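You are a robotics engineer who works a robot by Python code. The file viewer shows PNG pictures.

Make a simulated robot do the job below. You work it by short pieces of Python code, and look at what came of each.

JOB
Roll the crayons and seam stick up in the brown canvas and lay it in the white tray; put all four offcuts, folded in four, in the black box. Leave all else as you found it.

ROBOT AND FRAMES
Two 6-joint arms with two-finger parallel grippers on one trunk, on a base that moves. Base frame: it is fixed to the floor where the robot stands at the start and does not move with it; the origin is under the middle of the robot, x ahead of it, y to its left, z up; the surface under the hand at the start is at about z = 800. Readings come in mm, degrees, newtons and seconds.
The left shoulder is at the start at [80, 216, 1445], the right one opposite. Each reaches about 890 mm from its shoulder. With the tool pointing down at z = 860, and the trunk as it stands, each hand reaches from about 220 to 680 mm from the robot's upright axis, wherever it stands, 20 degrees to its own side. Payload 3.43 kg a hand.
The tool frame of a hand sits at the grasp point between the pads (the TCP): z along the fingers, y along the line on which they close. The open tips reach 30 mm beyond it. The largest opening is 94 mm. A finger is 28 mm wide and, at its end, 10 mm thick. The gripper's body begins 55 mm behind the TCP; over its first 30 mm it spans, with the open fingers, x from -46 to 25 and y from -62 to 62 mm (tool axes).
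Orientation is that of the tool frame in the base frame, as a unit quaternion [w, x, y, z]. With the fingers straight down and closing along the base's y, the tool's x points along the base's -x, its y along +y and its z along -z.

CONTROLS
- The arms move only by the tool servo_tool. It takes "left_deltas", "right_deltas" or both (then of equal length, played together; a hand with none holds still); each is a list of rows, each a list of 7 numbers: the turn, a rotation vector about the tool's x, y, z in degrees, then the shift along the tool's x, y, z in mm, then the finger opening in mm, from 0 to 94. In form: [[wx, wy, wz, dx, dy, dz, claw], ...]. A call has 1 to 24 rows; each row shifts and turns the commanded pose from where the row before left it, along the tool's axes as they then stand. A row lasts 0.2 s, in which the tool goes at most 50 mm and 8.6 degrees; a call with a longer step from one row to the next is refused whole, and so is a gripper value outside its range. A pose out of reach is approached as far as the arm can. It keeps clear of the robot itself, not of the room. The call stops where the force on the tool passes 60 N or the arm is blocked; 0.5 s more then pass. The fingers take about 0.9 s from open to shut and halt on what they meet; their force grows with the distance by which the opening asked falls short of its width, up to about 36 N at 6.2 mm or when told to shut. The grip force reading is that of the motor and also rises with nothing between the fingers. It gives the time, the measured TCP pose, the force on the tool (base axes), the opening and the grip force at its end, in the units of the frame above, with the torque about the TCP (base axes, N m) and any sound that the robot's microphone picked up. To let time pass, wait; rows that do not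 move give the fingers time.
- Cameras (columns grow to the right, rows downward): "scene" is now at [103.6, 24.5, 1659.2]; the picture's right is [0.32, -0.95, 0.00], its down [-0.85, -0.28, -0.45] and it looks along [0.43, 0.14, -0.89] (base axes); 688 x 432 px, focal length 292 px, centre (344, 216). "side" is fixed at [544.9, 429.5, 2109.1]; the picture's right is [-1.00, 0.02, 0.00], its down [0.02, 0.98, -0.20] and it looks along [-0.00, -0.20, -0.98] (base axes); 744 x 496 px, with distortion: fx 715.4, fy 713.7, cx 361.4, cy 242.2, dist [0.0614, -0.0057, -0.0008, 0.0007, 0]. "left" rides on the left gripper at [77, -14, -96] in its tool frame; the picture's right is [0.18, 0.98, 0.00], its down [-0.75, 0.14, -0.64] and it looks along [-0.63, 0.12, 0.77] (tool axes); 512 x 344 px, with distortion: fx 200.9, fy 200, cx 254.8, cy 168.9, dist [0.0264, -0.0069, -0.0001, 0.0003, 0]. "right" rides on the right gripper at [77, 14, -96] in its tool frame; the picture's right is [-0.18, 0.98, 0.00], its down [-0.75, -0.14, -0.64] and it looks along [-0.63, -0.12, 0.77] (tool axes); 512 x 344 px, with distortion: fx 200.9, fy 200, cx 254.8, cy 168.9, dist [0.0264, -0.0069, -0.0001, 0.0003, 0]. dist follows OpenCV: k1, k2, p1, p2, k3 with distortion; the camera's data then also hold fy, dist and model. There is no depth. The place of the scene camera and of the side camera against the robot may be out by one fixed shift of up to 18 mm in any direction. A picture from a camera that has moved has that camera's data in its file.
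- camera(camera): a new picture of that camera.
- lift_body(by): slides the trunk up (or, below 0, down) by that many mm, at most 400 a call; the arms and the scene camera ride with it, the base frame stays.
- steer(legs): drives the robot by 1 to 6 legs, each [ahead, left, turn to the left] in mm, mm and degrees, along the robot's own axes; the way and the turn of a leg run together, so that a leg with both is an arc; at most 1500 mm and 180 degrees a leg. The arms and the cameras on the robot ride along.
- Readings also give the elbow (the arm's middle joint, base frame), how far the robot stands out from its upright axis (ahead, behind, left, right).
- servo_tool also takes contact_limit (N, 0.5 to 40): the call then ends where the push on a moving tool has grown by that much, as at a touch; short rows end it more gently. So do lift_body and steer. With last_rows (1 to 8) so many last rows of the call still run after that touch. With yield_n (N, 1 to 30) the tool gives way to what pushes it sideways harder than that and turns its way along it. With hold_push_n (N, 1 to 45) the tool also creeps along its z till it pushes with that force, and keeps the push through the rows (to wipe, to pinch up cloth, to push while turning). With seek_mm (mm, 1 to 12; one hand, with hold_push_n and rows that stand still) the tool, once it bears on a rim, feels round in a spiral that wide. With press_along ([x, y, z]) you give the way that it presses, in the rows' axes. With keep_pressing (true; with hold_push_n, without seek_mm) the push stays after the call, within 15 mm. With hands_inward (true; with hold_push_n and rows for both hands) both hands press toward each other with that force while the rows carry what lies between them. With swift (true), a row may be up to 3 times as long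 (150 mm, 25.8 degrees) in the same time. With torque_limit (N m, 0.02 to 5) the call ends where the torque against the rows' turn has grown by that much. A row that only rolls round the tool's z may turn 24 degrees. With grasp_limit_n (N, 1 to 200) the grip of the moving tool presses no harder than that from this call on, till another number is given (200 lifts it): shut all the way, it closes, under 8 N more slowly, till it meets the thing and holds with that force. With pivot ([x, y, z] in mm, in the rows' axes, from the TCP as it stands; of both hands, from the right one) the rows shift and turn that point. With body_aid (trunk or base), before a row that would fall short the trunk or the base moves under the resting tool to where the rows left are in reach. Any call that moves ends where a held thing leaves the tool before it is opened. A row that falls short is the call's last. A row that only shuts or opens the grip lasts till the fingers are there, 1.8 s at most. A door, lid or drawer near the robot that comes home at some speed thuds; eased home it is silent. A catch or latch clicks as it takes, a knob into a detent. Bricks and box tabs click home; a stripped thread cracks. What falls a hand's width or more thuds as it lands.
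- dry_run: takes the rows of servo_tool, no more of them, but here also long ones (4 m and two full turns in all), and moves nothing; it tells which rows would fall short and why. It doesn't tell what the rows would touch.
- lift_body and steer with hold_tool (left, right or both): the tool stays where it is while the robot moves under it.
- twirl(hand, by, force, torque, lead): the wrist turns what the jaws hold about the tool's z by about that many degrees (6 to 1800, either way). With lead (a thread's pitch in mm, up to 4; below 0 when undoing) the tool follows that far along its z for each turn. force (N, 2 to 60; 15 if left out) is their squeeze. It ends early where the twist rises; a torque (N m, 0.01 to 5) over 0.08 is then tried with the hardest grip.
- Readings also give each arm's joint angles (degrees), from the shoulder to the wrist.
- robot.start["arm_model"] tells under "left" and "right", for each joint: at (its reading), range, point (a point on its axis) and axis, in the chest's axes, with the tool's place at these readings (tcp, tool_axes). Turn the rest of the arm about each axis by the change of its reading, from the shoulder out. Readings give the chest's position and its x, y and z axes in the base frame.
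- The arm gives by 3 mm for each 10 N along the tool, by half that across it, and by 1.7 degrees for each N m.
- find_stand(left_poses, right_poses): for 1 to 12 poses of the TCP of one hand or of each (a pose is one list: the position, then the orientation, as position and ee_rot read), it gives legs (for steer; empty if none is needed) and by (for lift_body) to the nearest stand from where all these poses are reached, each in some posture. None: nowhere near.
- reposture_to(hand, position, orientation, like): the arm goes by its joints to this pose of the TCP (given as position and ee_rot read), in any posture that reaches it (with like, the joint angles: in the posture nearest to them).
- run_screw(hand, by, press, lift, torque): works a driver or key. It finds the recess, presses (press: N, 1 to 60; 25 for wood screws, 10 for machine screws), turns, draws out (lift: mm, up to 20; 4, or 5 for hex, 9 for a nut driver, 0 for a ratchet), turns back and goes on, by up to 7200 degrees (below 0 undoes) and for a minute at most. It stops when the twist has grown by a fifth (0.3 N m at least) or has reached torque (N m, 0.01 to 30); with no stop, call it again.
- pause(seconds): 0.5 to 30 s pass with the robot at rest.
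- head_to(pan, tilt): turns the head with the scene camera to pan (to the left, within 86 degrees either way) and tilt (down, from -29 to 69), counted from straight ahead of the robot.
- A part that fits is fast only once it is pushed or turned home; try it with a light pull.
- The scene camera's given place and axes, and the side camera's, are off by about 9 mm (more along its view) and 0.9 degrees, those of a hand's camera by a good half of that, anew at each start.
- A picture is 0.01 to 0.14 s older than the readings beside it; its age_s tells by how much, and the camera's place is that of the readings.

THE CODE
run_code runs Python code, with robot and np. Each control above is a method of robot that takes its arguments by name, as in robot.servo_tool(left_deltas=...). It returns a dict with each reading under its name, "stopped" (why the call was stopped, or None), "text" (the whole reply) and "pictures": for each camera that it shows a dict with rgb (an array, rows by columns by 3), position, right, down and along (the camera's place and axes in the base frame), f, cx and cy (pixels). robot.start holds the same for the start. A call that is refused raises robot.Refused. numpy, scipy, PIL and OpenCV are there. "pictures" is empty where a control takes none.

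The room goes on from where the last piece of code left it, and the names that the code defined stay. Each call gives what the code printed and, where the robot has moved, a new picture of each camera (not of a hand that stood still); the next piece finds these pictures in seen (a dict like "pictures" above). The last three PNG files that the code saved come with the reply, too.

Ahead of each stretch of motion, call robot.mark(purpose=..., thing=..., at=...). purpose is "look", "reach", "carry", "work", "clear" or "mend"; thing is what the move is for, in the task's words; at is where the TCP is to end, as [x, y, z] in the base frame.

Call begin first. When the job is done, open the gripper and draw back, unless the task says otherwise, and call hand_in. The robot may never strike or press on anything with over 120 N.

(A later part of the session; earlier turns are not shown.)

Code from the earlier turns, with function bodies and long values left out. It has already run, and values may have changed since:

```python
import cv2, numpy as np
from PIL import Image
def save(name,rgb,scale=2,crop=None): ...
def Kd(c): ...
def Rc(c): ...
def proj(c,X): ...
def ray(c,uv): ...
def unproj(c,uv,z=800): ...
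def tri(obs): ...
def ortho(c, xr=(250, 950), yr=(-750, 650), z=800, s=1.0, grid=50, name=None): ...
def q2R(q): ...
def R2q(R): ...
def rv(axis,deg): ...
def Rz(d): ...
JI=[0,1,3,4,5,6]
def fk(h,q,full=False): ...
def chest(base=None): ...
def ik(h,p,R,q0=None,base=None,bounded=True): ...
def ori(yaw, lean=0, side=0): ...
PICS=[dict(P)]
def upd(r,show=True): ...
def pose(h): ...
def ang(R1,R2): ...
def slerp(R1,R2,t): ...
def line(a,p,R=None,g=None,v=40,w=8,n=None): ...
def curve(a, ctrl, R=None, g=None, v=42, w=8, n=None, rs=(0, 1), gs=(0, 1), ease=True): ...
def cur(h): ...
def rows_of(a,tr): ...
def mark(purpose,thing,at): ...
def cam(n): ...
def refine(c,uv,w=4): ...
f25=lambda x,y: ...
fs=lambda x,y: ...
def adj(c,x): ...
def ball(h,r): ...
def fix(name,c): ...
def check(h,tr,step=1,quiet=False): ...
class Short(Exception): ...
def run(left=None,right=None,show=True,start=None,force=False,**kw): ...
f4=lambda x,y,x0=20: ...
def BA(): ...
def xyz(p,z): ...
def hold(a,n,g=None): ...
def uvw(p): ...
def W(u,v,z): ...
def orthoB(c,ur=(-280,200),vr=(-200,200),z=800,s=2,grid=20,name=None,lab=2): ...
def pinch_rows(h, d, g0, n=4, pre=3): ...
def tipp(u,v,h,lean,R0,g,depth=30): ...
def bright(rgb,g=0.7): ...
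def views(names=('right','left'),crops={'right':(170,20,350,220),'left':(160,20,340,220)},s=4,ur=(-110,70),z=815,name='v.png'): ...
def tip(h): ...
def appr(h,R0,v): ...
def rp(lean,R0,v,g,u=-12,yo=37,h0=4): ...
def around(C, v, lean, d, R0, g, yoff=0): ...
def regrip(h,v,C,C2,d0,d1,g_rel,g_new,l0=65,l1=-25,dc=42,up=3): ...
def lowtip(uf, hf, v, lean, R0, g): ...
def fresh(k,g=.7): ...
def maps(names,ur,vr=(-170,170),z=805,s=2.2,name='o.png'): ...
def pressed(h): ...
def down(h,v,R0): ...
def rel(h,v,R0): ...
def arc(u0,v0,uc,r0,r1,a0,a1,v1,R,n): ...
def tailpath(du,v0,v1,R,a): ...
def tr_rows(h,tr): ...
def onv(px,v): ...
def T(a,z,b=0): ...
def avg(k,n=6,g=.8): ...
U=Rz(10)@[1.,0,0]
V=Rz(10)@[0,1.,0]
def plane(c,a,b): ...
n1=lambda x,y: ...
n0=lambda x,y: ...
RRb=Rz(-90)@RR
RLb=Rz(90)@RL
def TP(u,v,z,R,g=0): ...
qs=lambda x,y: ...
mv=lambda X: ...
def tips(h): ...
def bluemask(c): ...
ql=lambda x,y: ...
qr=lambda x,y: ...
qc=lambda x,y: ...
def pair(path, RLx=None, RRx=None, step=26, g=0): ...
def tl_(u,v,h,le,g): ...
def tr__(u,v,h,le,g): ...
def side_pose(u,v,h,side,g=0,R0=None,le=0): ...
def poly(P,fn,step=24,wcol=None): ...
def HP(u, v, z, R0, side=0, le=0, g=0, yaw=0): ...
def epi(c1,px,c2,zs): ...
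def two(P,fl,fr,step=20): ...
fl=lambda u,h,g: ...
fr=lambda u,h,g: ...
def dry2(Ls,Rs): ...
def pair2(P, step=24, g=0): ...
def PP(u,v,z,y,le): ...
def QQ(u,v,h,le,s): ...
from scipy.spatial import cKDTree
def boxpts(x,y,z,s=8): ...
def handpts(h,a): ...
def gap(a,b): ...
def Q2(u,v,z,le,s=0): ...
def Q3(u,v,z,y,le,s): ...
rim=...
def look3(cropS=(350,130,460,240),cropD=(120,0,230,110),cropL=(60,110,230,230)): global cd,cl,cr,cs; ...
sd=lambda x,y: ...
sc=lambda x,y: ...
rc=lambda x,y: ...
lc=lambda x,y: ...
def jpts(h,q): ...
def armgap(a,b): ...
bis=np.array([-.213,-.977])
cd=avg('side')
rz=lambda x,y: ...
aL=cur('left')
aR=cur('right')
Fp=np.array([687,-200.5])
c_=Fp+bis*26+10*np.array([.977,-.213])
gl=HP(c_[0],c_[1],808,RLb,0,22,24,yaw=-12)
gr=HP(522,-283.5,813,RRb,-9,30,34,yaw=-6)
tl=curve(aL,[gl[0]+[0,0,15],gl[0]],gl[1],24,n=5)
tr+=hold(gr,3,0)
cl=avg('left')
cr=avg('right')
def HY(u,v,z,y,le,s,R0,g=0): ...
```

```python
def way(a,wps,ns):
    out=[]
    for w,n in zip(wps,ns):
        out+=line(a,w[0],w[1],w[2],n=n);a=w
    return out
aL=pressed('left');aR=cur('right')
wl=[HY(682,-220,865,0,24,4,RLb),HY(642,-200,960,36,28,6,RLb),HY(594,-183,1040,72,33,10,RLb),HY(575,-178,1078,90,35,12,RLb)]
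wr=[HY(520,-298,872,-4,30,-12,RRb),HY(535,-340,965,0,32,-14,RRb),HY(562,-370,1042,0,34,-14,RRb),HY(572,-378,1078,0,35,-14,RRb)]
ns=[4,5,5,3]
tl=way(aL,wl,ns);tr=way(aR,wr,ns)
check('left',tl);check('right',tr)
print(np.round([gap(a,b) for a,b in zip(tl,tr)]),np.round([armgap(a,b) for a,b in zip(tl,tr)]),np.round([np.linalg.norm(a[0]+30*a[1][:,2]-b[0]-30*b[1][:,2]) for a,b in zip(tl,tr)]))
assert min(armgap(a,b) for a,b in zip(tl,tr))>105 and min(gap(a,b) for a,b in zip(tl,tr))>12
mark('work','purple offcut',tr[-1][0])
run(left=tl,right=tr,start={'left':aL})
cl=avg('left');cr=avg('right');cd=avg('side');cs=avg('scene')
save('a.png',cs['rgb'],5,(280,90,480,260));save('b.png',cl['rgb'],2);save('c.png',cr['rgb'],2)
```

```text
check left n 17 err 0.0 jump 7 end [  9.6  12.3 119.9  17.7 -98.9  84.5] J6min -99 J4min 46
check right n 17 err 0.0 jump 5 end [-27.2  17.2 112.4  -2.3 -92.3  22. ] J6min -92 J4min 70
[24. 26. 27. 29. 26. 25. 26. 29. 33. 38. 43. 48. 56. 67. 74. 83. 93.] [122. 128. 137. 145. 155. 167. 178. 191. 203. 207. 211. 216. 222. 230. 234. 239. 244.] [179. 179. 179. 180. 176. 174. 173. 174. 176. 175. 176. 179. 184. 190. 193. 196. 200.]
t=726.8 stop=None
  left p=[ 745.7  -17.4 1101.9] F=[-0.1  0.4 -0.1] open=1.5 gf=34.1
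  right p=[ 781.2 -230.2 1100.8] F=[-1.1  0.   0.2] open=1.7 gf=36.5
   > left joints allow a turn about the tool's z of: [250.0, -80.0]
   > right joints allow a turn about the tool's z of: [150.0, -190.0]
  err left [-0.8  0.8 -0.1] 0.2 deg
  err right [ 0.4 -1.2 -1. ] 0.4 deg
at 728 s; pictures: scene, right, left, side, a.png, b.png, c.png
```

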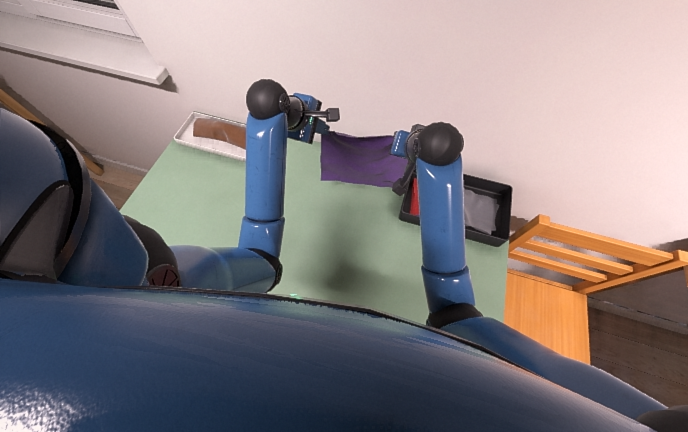

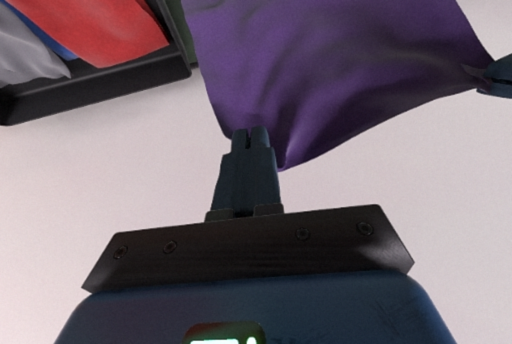

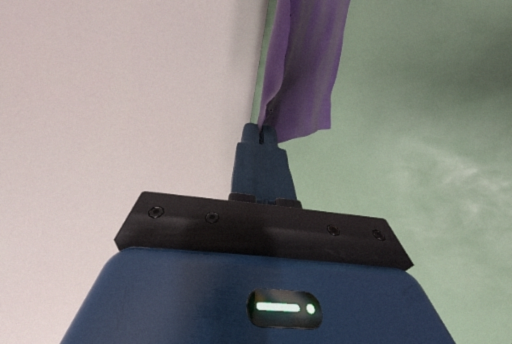

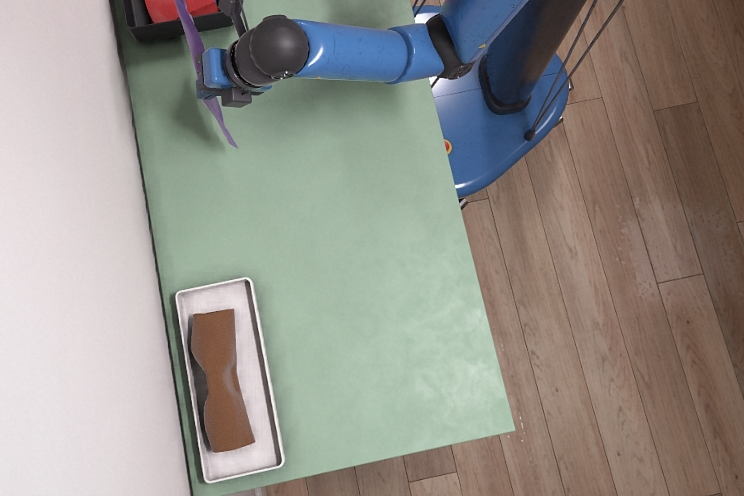

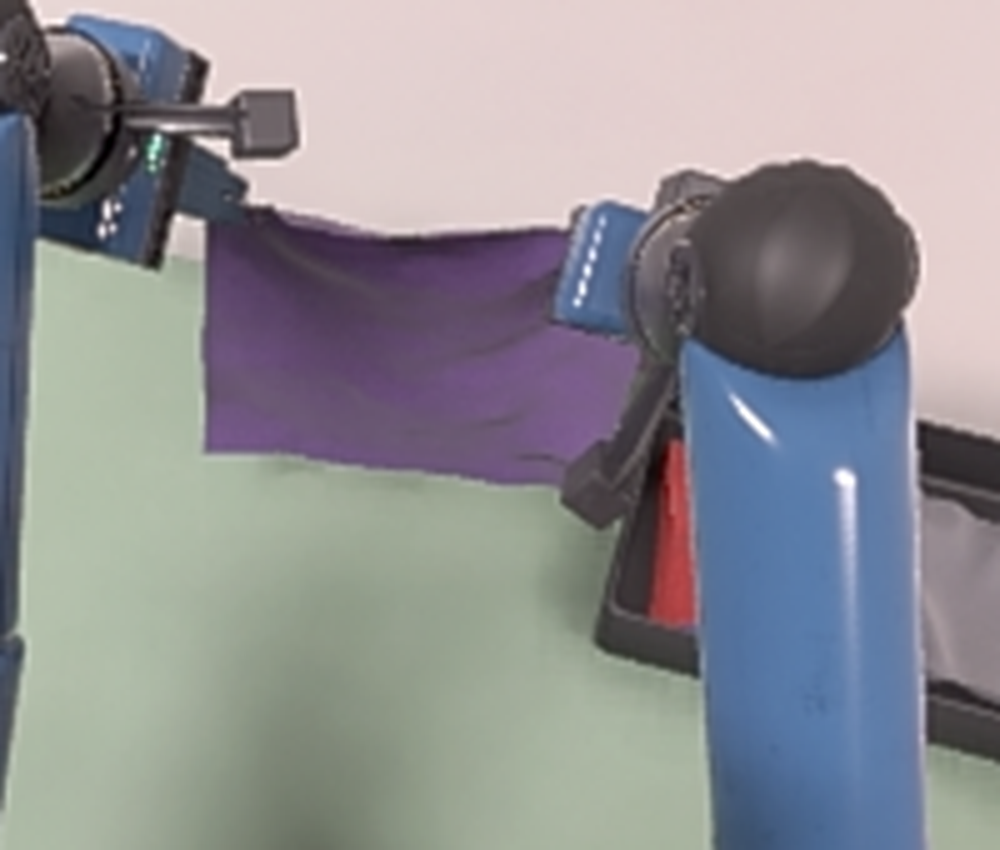

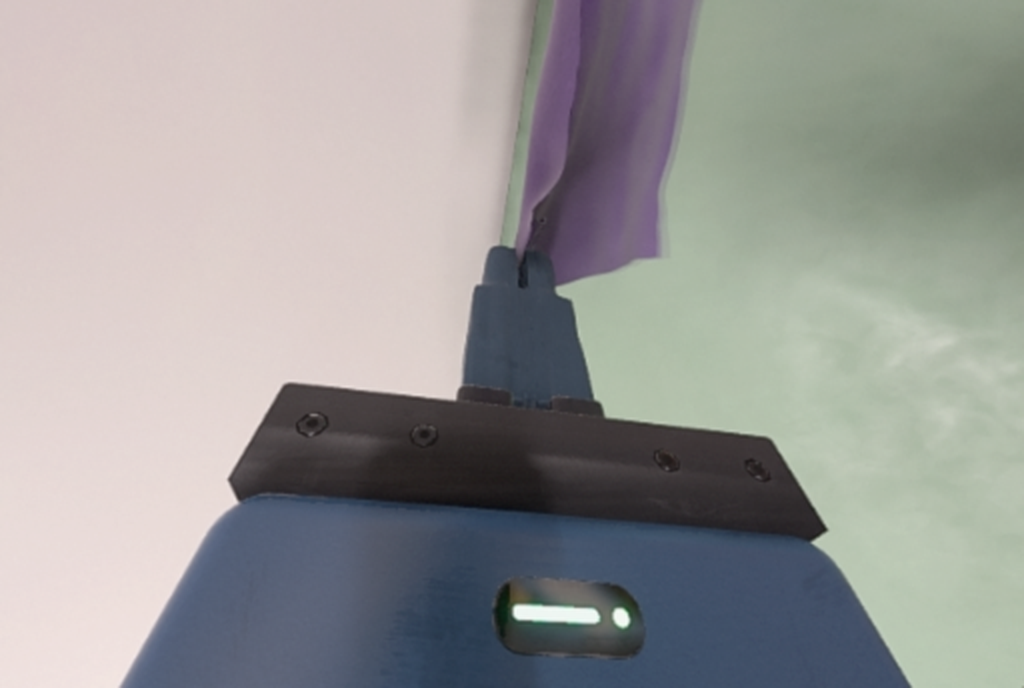

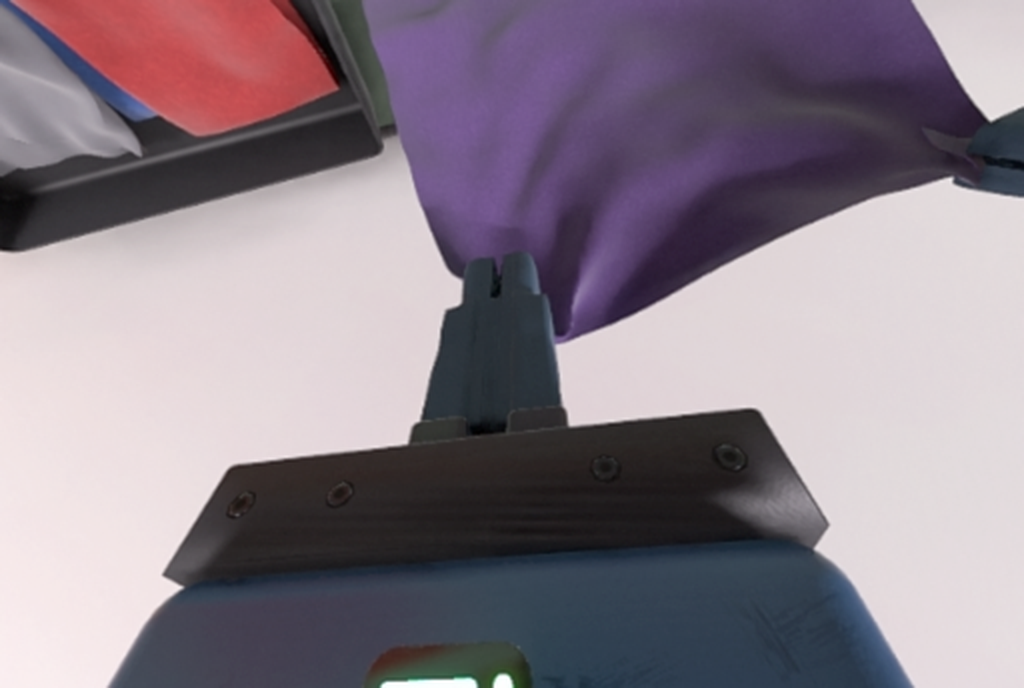

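```python
aL=cur('left');aR=cur('right')
# u,z,vc,spacing,lean,right yaw,side
K=[(610,1080,-270,208,35,45,12),(640,1072,-265,216,35,90,10),(638,1046,-265,217,35,90,10),(590,1026,-265,218,35,90,8),(450,905,-265,218,35,90,4),(362,830,-265,218,35,90,0),(336,812,-265,218,35,90,0)]
ns=[6,6,2,3,8,6,3]
wl=[HY(u,vc+sp/2,z,90,le,s,RLb) for u,z,vc,sp,le,y,s in K];wr=[HY(u,vc-sp/2,z,y,le,-s,RRb) for u,z,vc,sp,le,y,s in K]
tl=way(aL,wl,ns);tr=way(aR,wr,ns)
check('left',tl);check('right',tr)
print(min(gap(a,b) for a,b in zip(tl,tr)),min(armgap(a,b) for a,b in zip(tl,tr)),uvw(handpts('left',tl[-1]))[:,2].min())
print(robot.dry_run(left_deltas=rows_of(aL,tl[1::2]))['text']);print(robot.dry_run(right_deltas=rows_of(aR,tr[1::2]))['text'])
```

```text
check left n 34 err 0.0 jump 4 end [ 15.9 -34.1 112.4  12.9 -45.   67.6] J6min -99 J4min 104
check right n 34 err 0.0 jump 8 end [-63.3 -11.4  97.4 -32.7 -71.7 -20. ] J6min -92 J4min 95
75.01259153561412 209.96760749057907 803.9699298910854
every row is in reach
right hand would fall short: row 17 (row 17: the arm would meet the robot's body; short by 7.0 mm and 0.0 degrees; no clear posture reaches the last pose from here; it does with the base 0.0 mm ahead and 100.0 to the left; it does with the tool turned by [-3.0, 15.0, 0.0] degrees about the base axes; with body_aid the robot looks for a place from which the rows are in reach)
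at 728 s; pictures: scene, side
```

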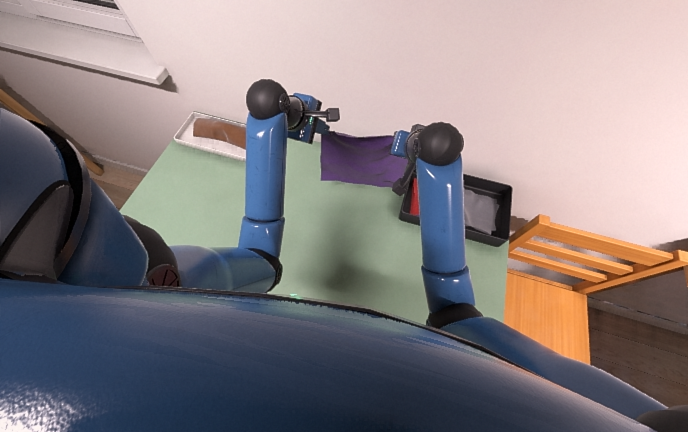

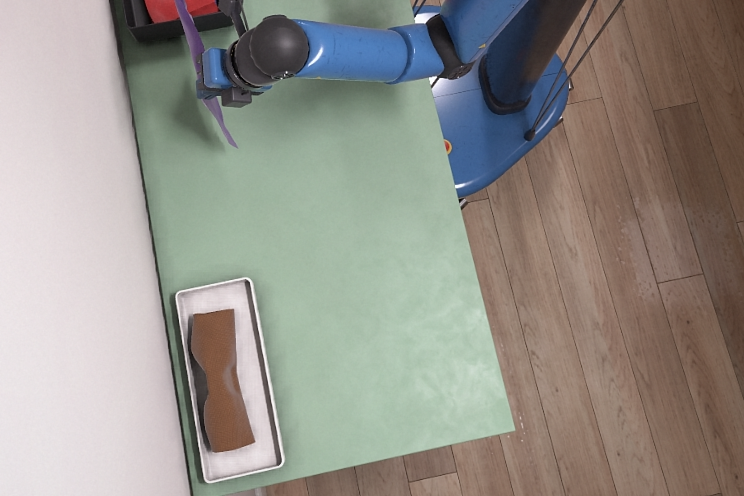

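```python
K=[(610,1080,-270,208,35,45,12),(645,1072,-265,216,35,90,10),(645,1046,-265,217,35,90,10),(600,1026,-265,218,35,90,8),(465,905,-265,218,35,90,6),(380,830,-265,218,34,90,5),(356,812,-265,218,33,90,4)]
wl=[HY(u,vc+sp/2,z,90,le,s,RLb) for u,z,vc,sp,le,y,s in K];wr=[HY(u,vc-sp/2,z,y,le,-s,RRb) for u,z,vc,sp,le,y,s in K]
tl=way(aL,wl,ns);tr=way(aR,wr,ns)
d1=robot.dry_run(left_deltas=rows_of(aL,tl[1::2]))['text'];d2=robot.dry_run(right_deltas=rows_of(aR,tr[1::2]))['text'];print(d1,d2)
assert 'every row' in d1 and 'every row' in d2
mark('work','purple offcut',tr[-1][0])
run(left=tl,right=tr)
cl=avg('left');cr=avg('right');cd=avg('side');cs=avg('scene')
Image.fromarray(np.hstack([orthoB(c,(320,660),(-430,-100),z=802,s=2,grid=10,lab=4) for c in (cd,cs)])).save('a.png')
save('b.png',cl['rgb'],2);save('c.png',cr['rgb'],2)
```

```text
left hand would fall short: row 17 (row 17: the arm would meet the robot's body; short by 12.0 mm and 1.0 degrees; the last pose is in reach with the trunk moved by 50.0 mm; with body_aid the robot looks for a place from which the rows are in reach) every row is in reach
Traceback (most recent call last):
  File "code255", line 5, in <module>
    assert 'every row' in d1 and 'every row' in d2
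           ^^^^^^^^^^^^^^^^^^^^^^^^^^^^^^^^^^^^^^^
AssertionError
at 728 s; pictures: scene, side
```

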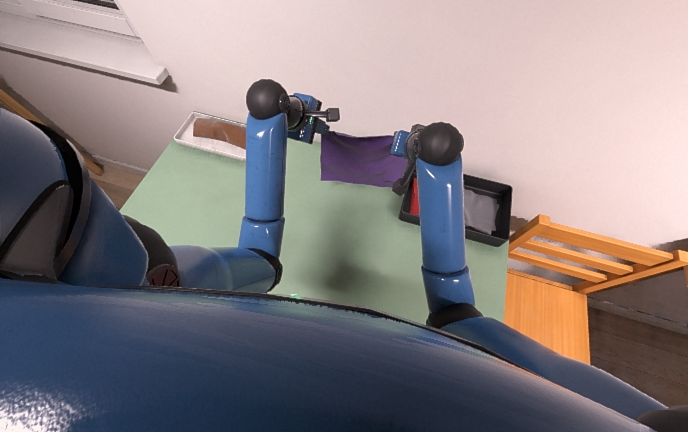

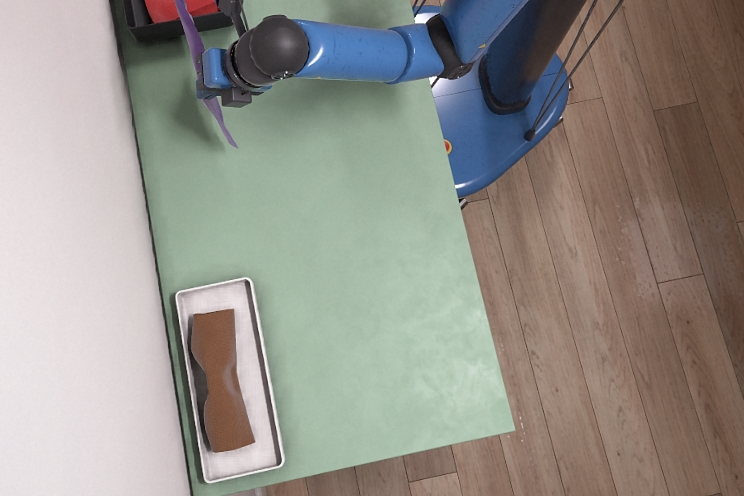

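```python
K=[(610,1080,-270,208,35,45,12,12),(645,1072,-265,216,35,90,9,10),(645,1046,-265,217,35,90,8,10),(600,1026,-265,218,35,90,6,8),(465,905,-267,218,35,90,1,6),(380,830,-270,218,34,90,-2,5),(356,812,-270,218,33,90,-2,4)]
wl=[HY(u,vc+sp/2,z,90,le,s,RLb) for u,z,vc,sp,le,y,s,s2 in K];wr=[HY(u,vc-sp/2,z,y,le,-s2,RRb) for u,z,vc,sp,le,y,s,s2 in K]
tl=way(aL,wl,ns);tr=way(aR,wr,ns)
d1=robot.dry_run(left_deltas=rows_of(aL,tl[1::2]))['text'];d2=robot.dry_run(right_deltas=rows_of(aR,tr[1::2]))['text'];print(d1,d2)
assert 'every row' in d1 and 'every row' in d2
mark('work','purple offcut',tr[-1][0])
run(left=tl,right=tr)
cl=avg('left');cr=avg('right');cd=avg('side');cs=avg('scene')
Image.fromarray(np.hstack([orthoB(c,(320,660),(-430,-100),z=802,s=2,grid=10,lab=4) for c in (cd,cs)])).save('a.png')
save('b.png',cl['rgb'],2);save('c.png',cr['rgb'],2)
```

```text
every row is in reach every row is in reach
t=735.8 stop=None
  left p=[530.5 -47.  837. ] F=[-0.7  0.9  0.8] open=1.5 gf=34.3
  right p=[ 567.1 -262.5  837.1] F=[-0.5  1.4  0.9] open=1.7 gf=36.2
   > left joints allow a turn about the tool's z of: [250.0, -90.0]
   > right joints allow a turn about the tool's z of: [200.0, -140.0]
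  err left [ 0.9 -0.4 -0.1] 0.4 deg
  err right [-0.6 -0.2  0. ] 0.3 deg
at 736 s; pictures: scene, right, left, side, a.png, b.png, c.png
```

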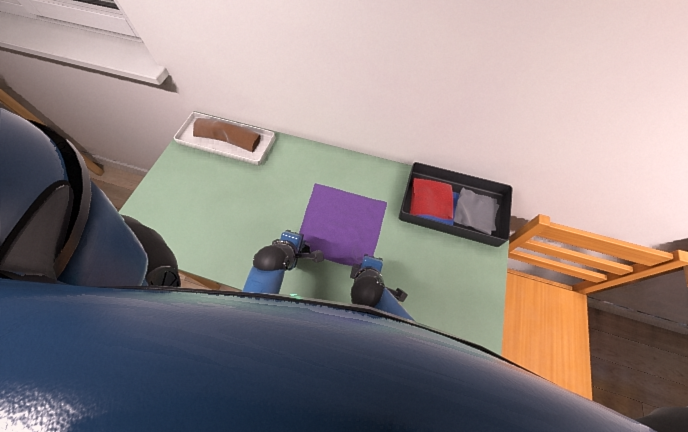

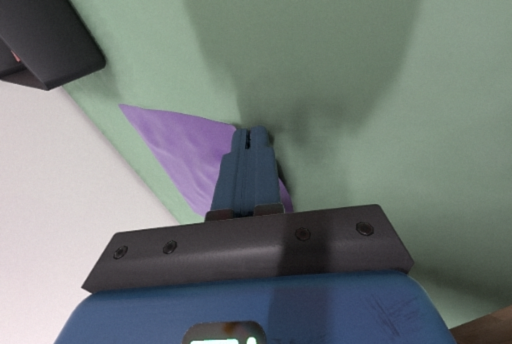

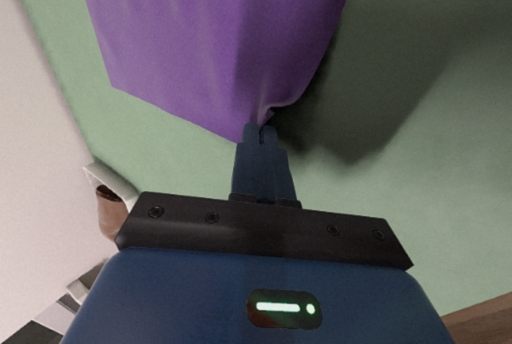

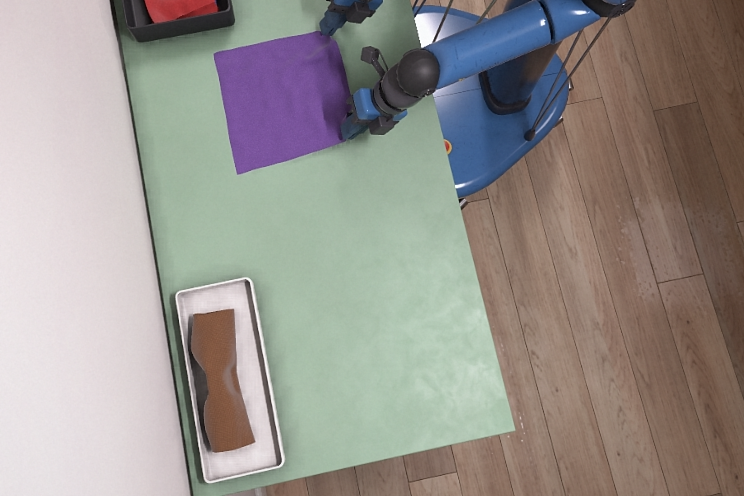

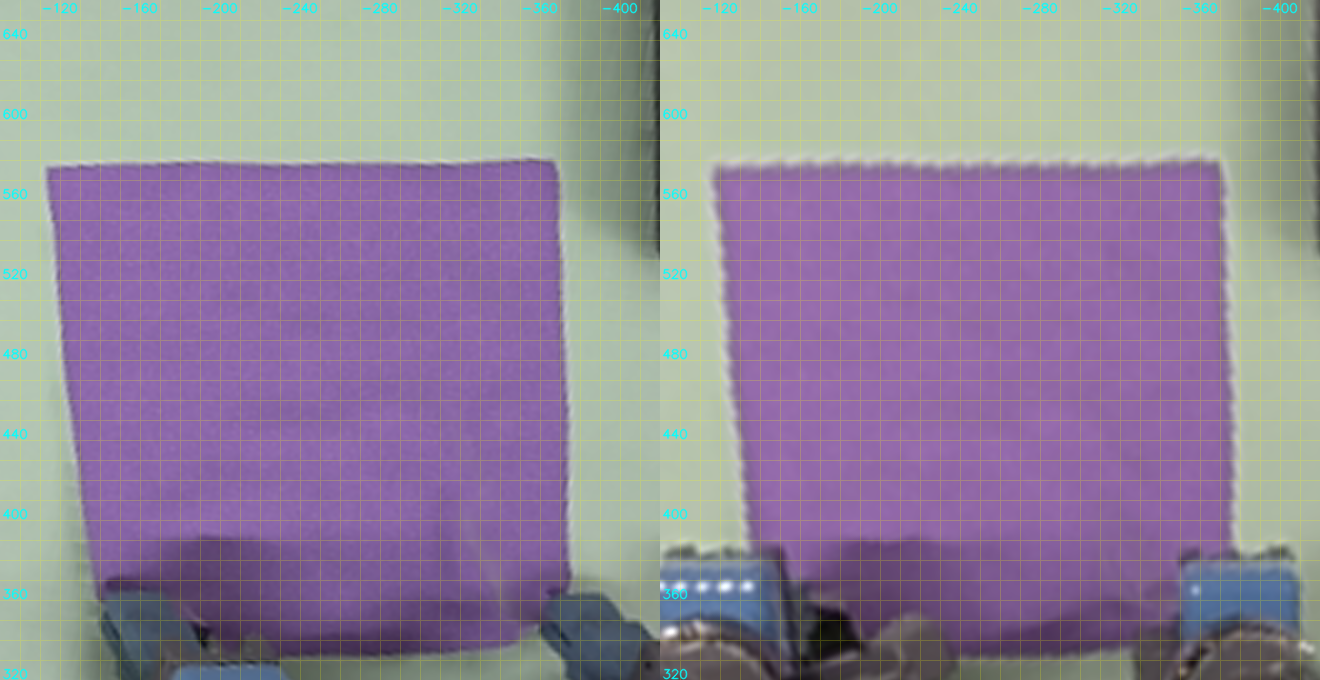

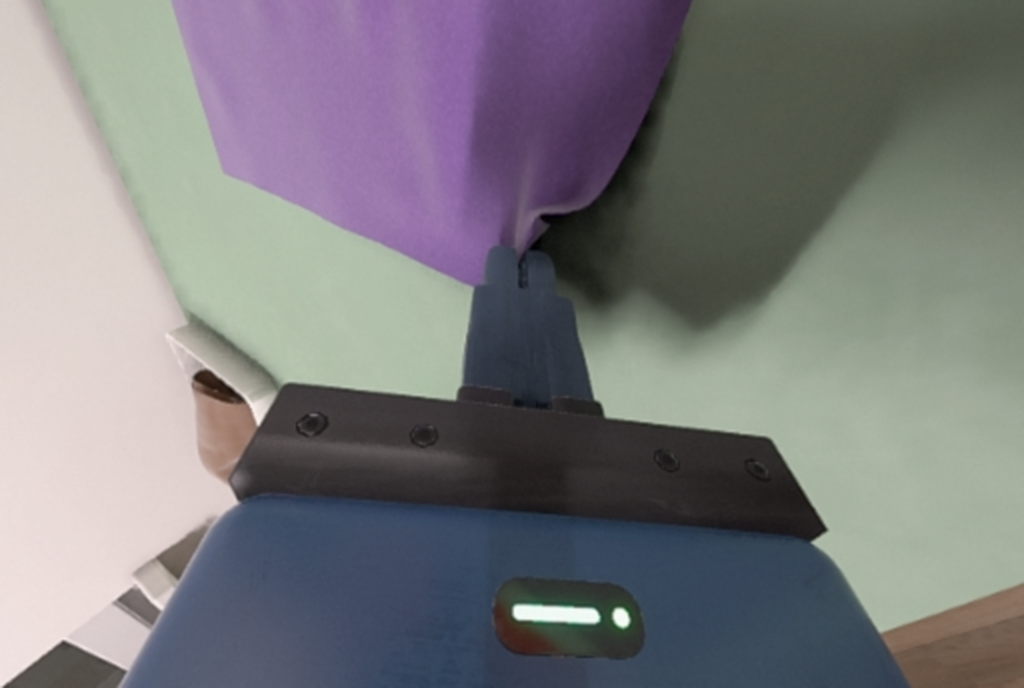

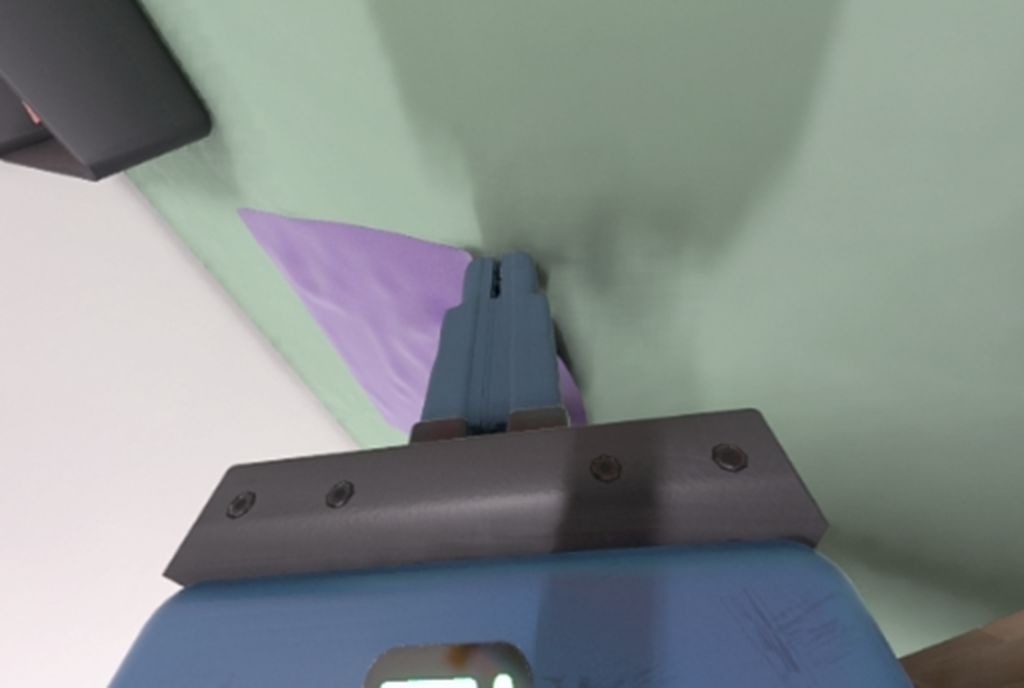

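```python
aL=cur('left');aR=cur('right')
RLi=Rz(90)@RLb
wl=[HY(342,-157,828,90,32,-2,RLb,18),HY(350,-154,862,90,24,-1,RLb,24),HY(415,-153,872,91,8,0,RLb,32),HY(450,-153,848,92,0,0,RLb,32)]
wr=[HY(342,-384,828,90,32,-4,RRb,18),HY(350,-382,862,90,24,-2,RRb,24),HY(417,-373,872,91,8,0,RRb,32),HY(453,-369,848,92,0,0,RRb,32)]
ns2=[2,2,3,3]
tl=hold(aL,3,18)+way(aL[:2]+(18,),wl,ns2);tr=hold(aR,3,18)+way(aR[:2]+(18,),wr,ns2)
d=dry2(tl,tr);print(d,min(gap(a,b) for a,b in zip(tl,tr)),min(cKDTree(rim).query(uvw(handpts('right',a)))[0].min() for a in tr))
assert 'every row' in d
mark('reach','purple offcut',tr[-1][0])
run(left=tl,right=tr)
cl=avg('left');cr=avg('right');cd=avg('side');cs=avg('scene')
Image.fromarray(np.hstack([orthoB(c,(300,610),(-410,-100),z=801,s=2.2,grid=10,lab=4) for c in (cd,cs)])).save('a.png')
Image.fromarray(np.hstack([orthoB(c,(300,610),(-410,-100),z=801,s=2.2,grid=10,lab=4) for c in (cl,cr)])).save('b.png')
```

```text
every row is in reach 72.97587726471839 62.67201013322361
t=739.4 stop=None
  left p=[636.9 -18.6 877.2] F=[-1.3  0.7  1. ] open=32.7 gf=0.0
  right p=[ 678.1 -231.2  878.1] F=[ 0.8  0.7 -0.6] open=32.7 gf=0.0
   > left joints allow a turn about the tool's z of: [250.0, -80.0]
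   > right joints allow a turn about the tool's z of: [230.0, -110.0]
  err left [ 0.2 -0.1 -0.8] 0.5 deg
  err right [ 0.9 -0.5  0.1] 0.6 deg
at 739 s; pictures: scene, right, left, side, a.png, b.png
```

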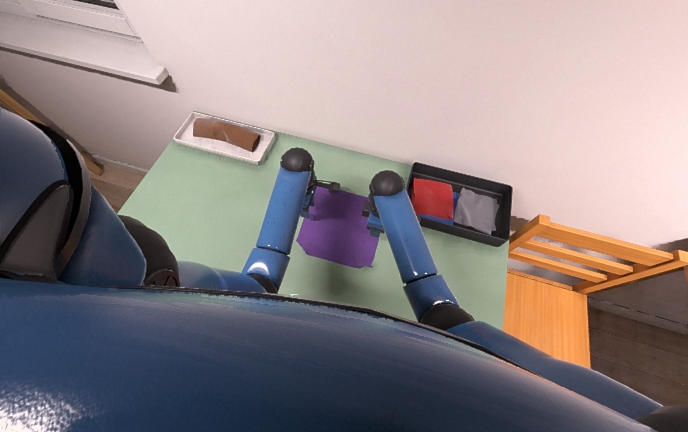

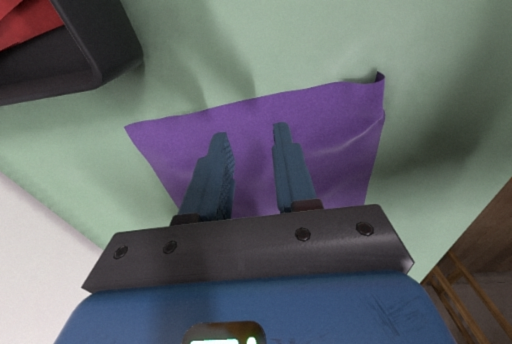

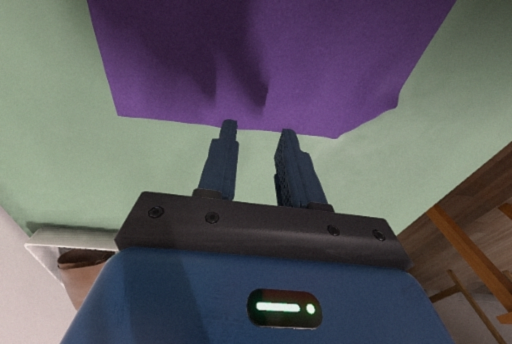

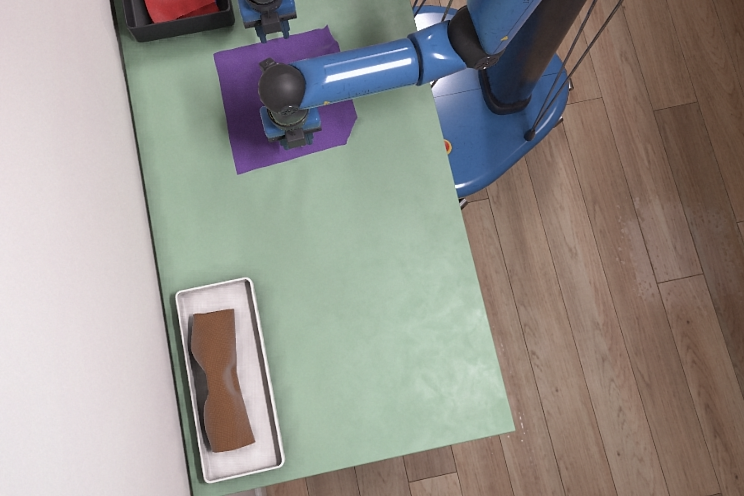

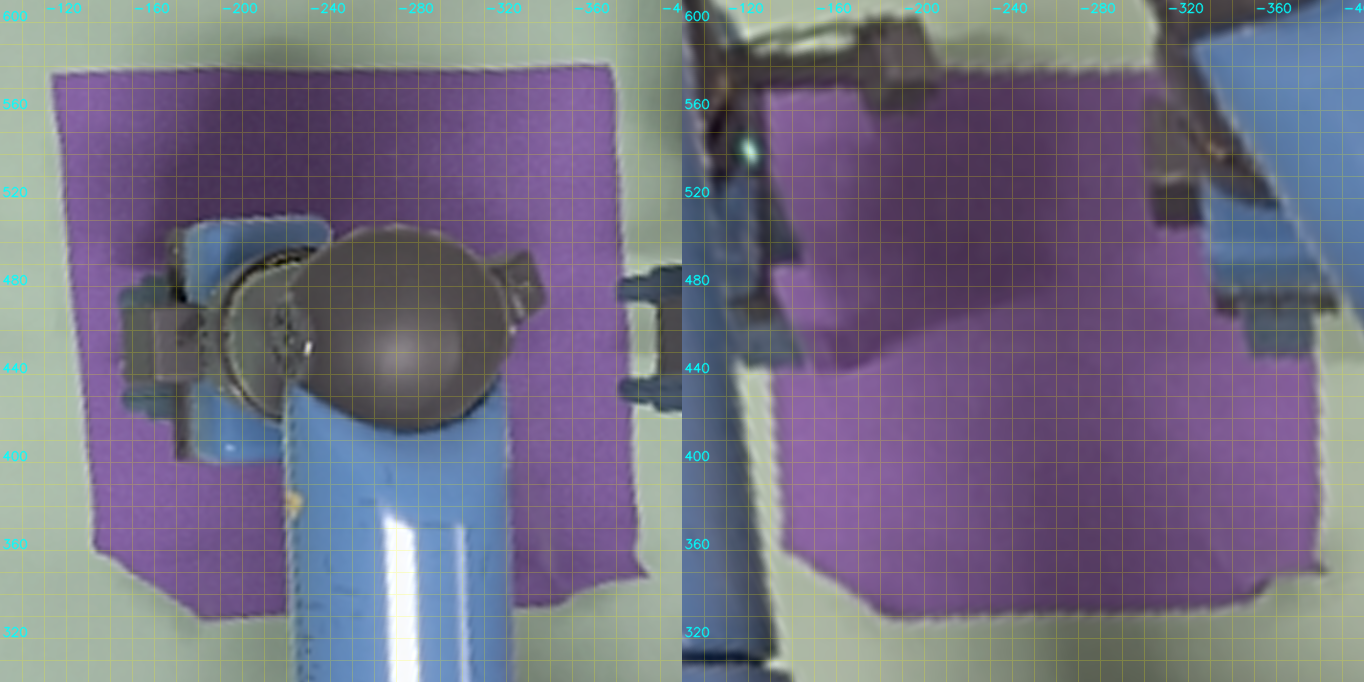

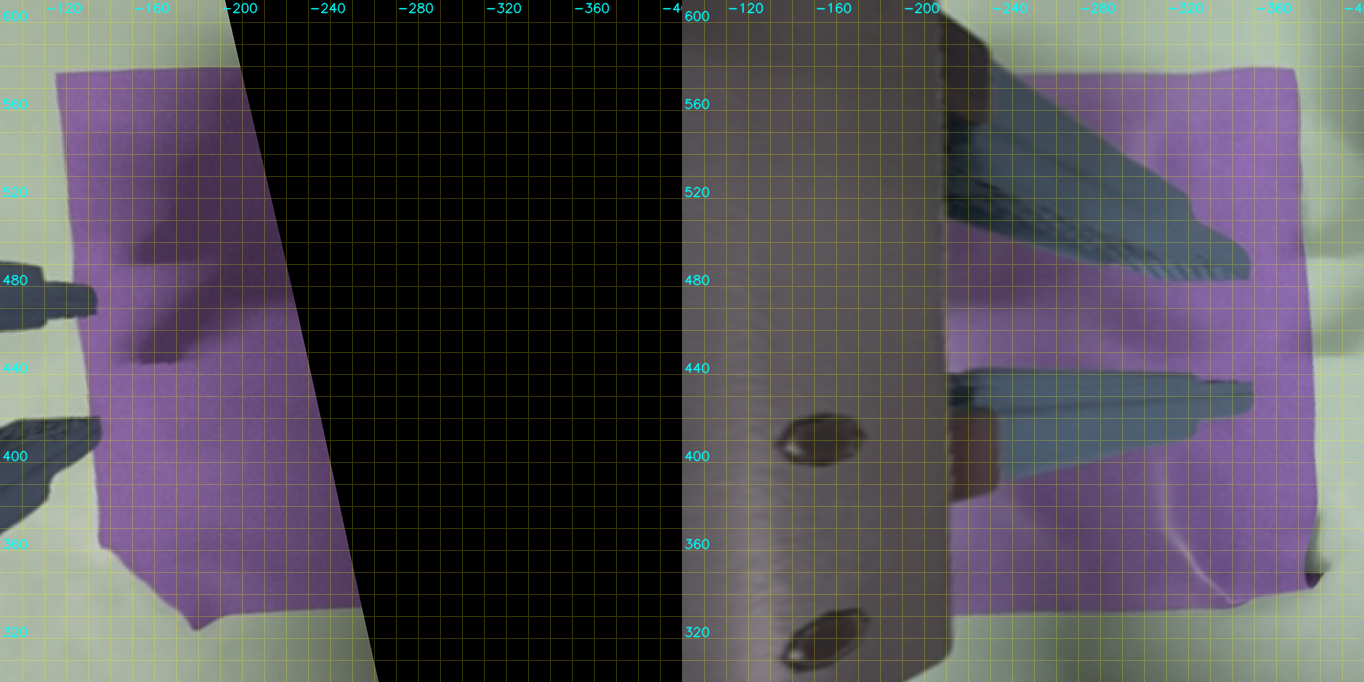

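```python
aL=cur('left');aR=cur('right')
gl=HY(452.5,-153,802.5,91,0,0,RLb,32);gr=HY(456,-370,802.5,91,0,0,RRb,32)
tl=curve(aL,[gl[0]+[0,0,20],gl[0]],gl[1],32,n=4);tr=curve(aR,[gr[0]+[0,0,20],gr[0]],gr[1],32,n=4)
mark('reach','purple offcut',gr[0])
run(left=tl,right=tr,show=False)
mark('work','purple offcut',gr[0])
run(left=pinch_rows('left',[0,0,0],32,n=3),right=pinch_rows('right',[0,0,0],32,n=3),hold_push_n=6)
cl=avg('left');cr=avg('right');cs=avg('scene')
save('a.png',cl['rgb'],2);save('b.png',cr['rgb'],2);save('c.png',cs['rgb'],7,(280,165,410,285));print(tip('left'),tip('right'))
```

```text
t=753.2 stop=None
  left p=[638.9 -18.3 831.2] F=[-3.6 -0.9  6. ] open=2.1 gf=3.6
  right p=[ 679.8 -230.8  831.1] F=[ 0.9 -0.4  6.1] open=2.1 gf=9.5
   > left joints allow a turn about the tool's z of: [250.0, -80.0]
   > right joints allow a turn about the tool's z of: [230.0, -110.0]
  err left [-0.8 -0.8 -1. ] 0.2 deg
  err right [ 0.1  0.5 -1.2] 0.3 deg
[ 452.3 -153.2    1.2] [ 455.5 -369.5    1.1]
at 753 s; pictures: scene, right, left, side, a.png, b.png, c.png
```

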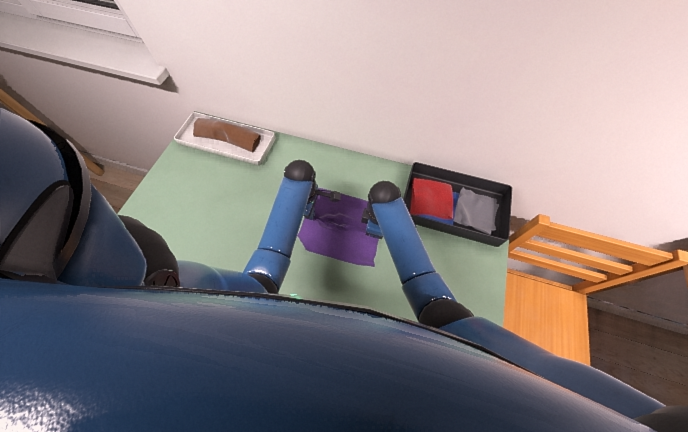

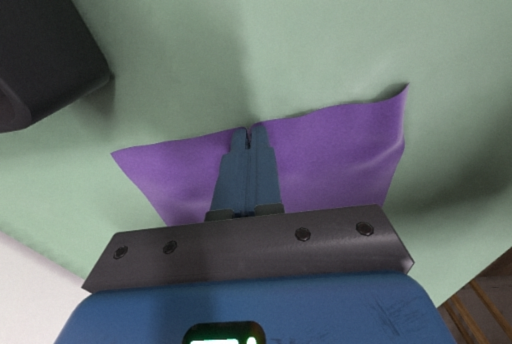

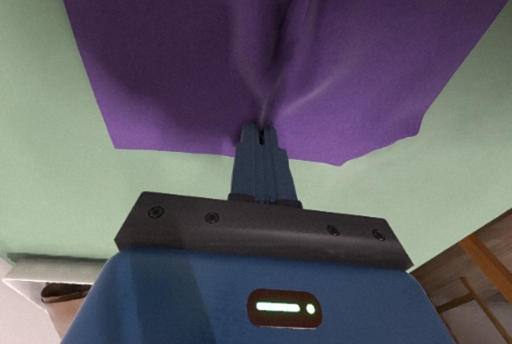

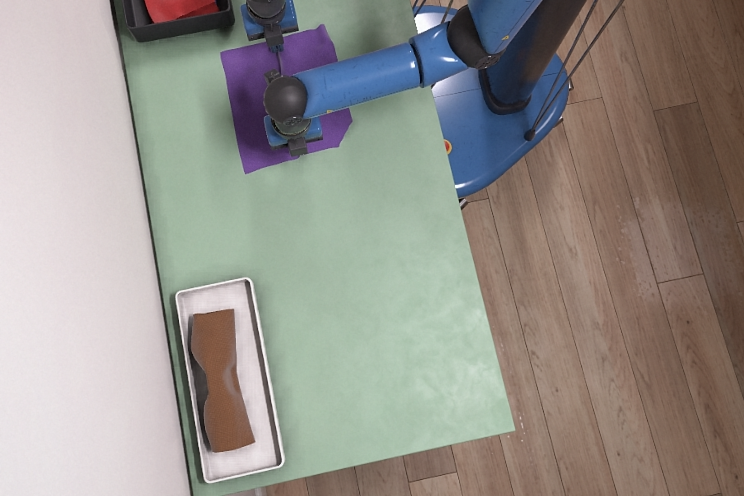

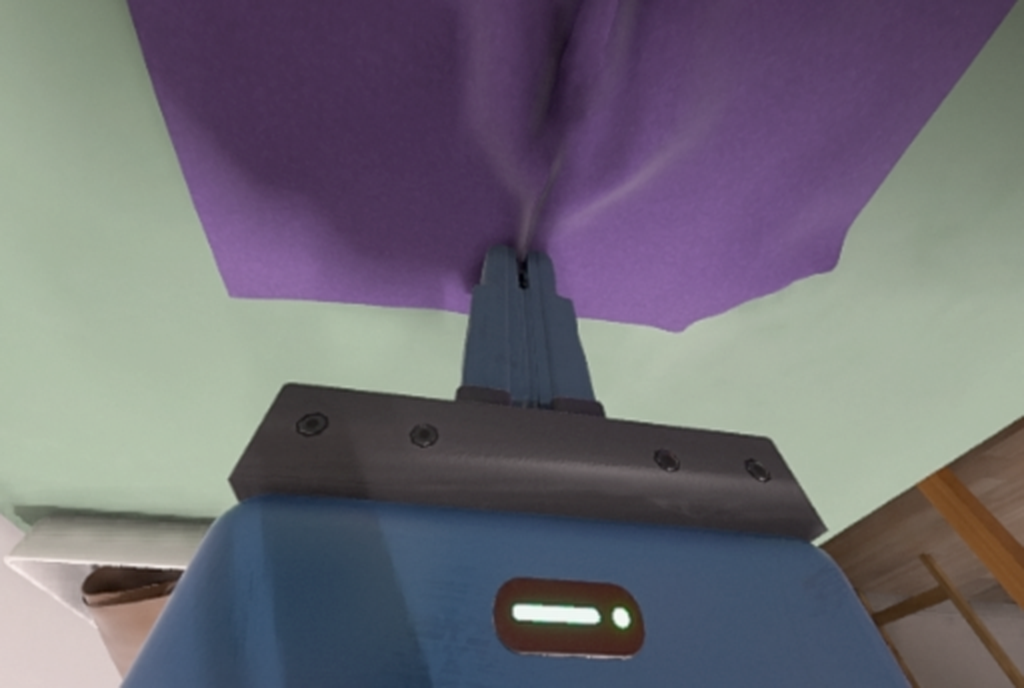

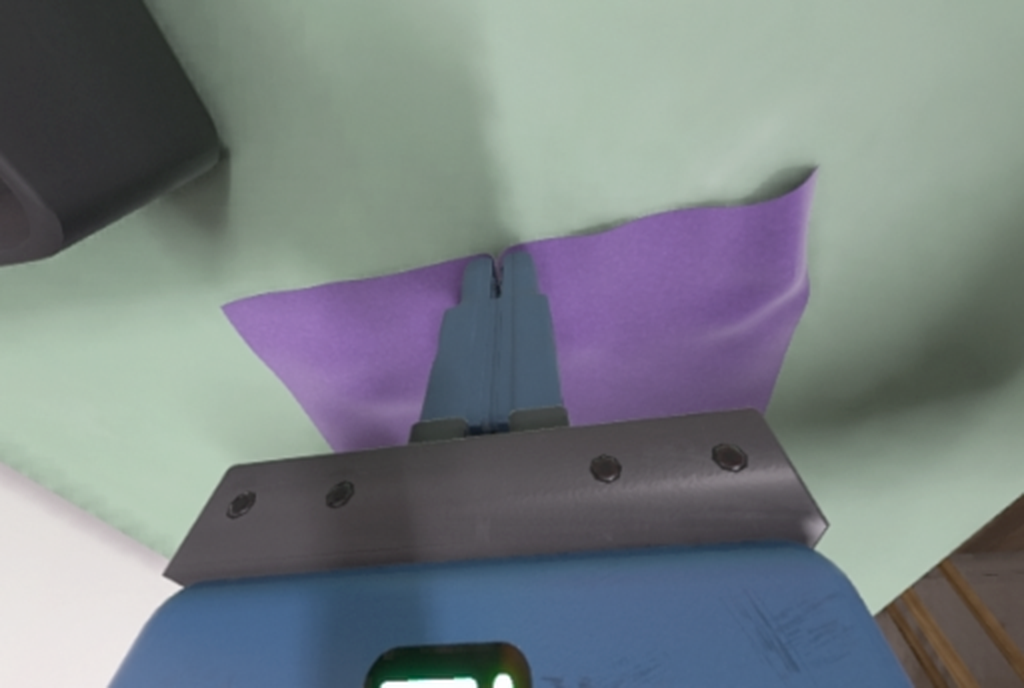

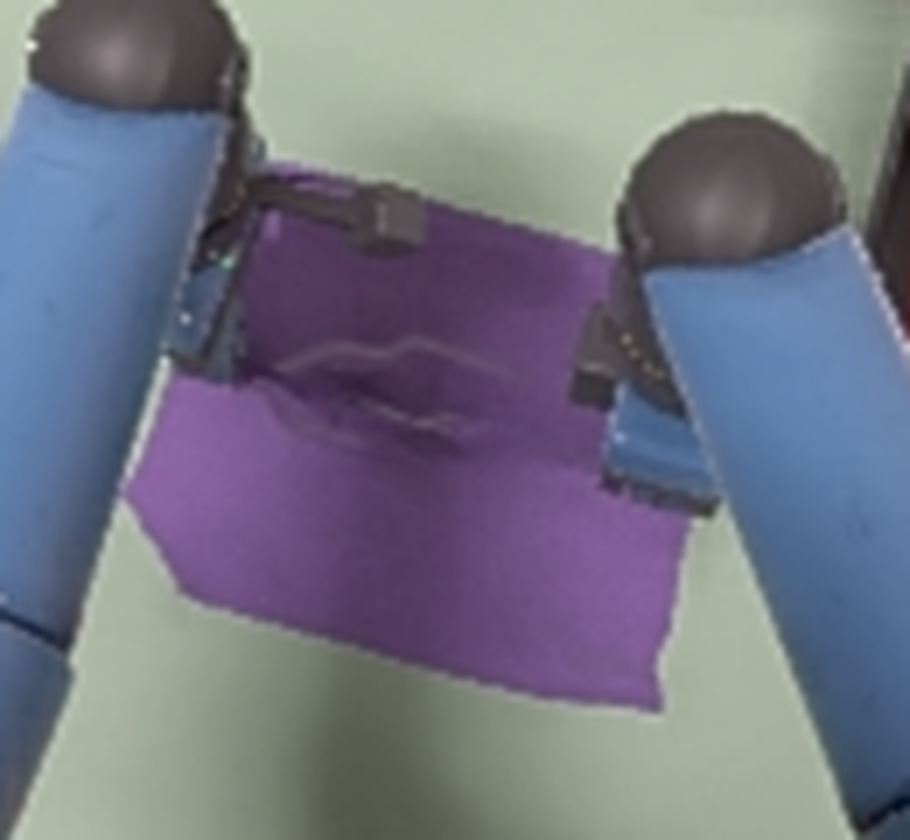

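```python
def pair3(K,ns,aL,aR,g=0):
    wl=[HY(u,vc+sp/2,800+h,90,le,0,RLb,g) for u,h,vc,sp,le in K];wr=[HY(u,vc-sp/2,800+h,90,le,0,RRb,g) for u,h,vc,sp,le in K]
    return way(aL,wl,ns),way(aR,wr,ns)
aL=pressed('left');aR=pressed('right')
tl,tr=pair3([(454,70,-263,218,2),(460,132,-280,220,14),(468,145,-300,220,22)],[4,4,2],aL,aR)
check('left',tl);check('right',tr)
mark('work','purple offcut',tr[-1][0])
run(left=tl,right=tr,start={'left':aL,'right':aR})
cl=avg('left');cr=avg('right');cs=avg('scene');cd=avg('side')
save('a.png',cl['rgb'],2);save('b.png',cr['rgb'],2);save('c.png',np.hstack([cs['rgb'][150:280,280:420],cd['rgb'][20:150,210:350]]),5);print(tip('left'),tip('right'))
```

```text
check left n 10 err 0.0 jump 4 end [  0.3  -5.5 120.4   0.2 -93.   89.6] J6min -102 J4min 91
check right n 10 err 0.0 jump 5 end [-34.9   4.7 109.1 -12.5 -95.4 -58.2] J6min -101 J4min 74
t=755.8 stop=None
  left p=[650.7 -52.6 972.7] F=[-0.3 -0.1  1.3] open=2.1 gf=3.9
  right p=[ 687.4 -270.8  972.1] F=[-0.3  0.4 -1.2] open=2.1 gf=9.1
   > left joints allow a turn about the tool's z of: [260.0, -80.0]
   > right joints allow a turn about the tool's z of: [230.0, -110.0]
  err left [ 0.9  1.2 -0.1] 0.1 deg
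  err right [-0.6 -0.3 -0.7] 0.3 deg
[ 469.1 -188.9  144.9] [ 467.3 -410.4  144.3]
at 756 s; pictures: scene, right, left, side, a.png, b.png, c.png
```

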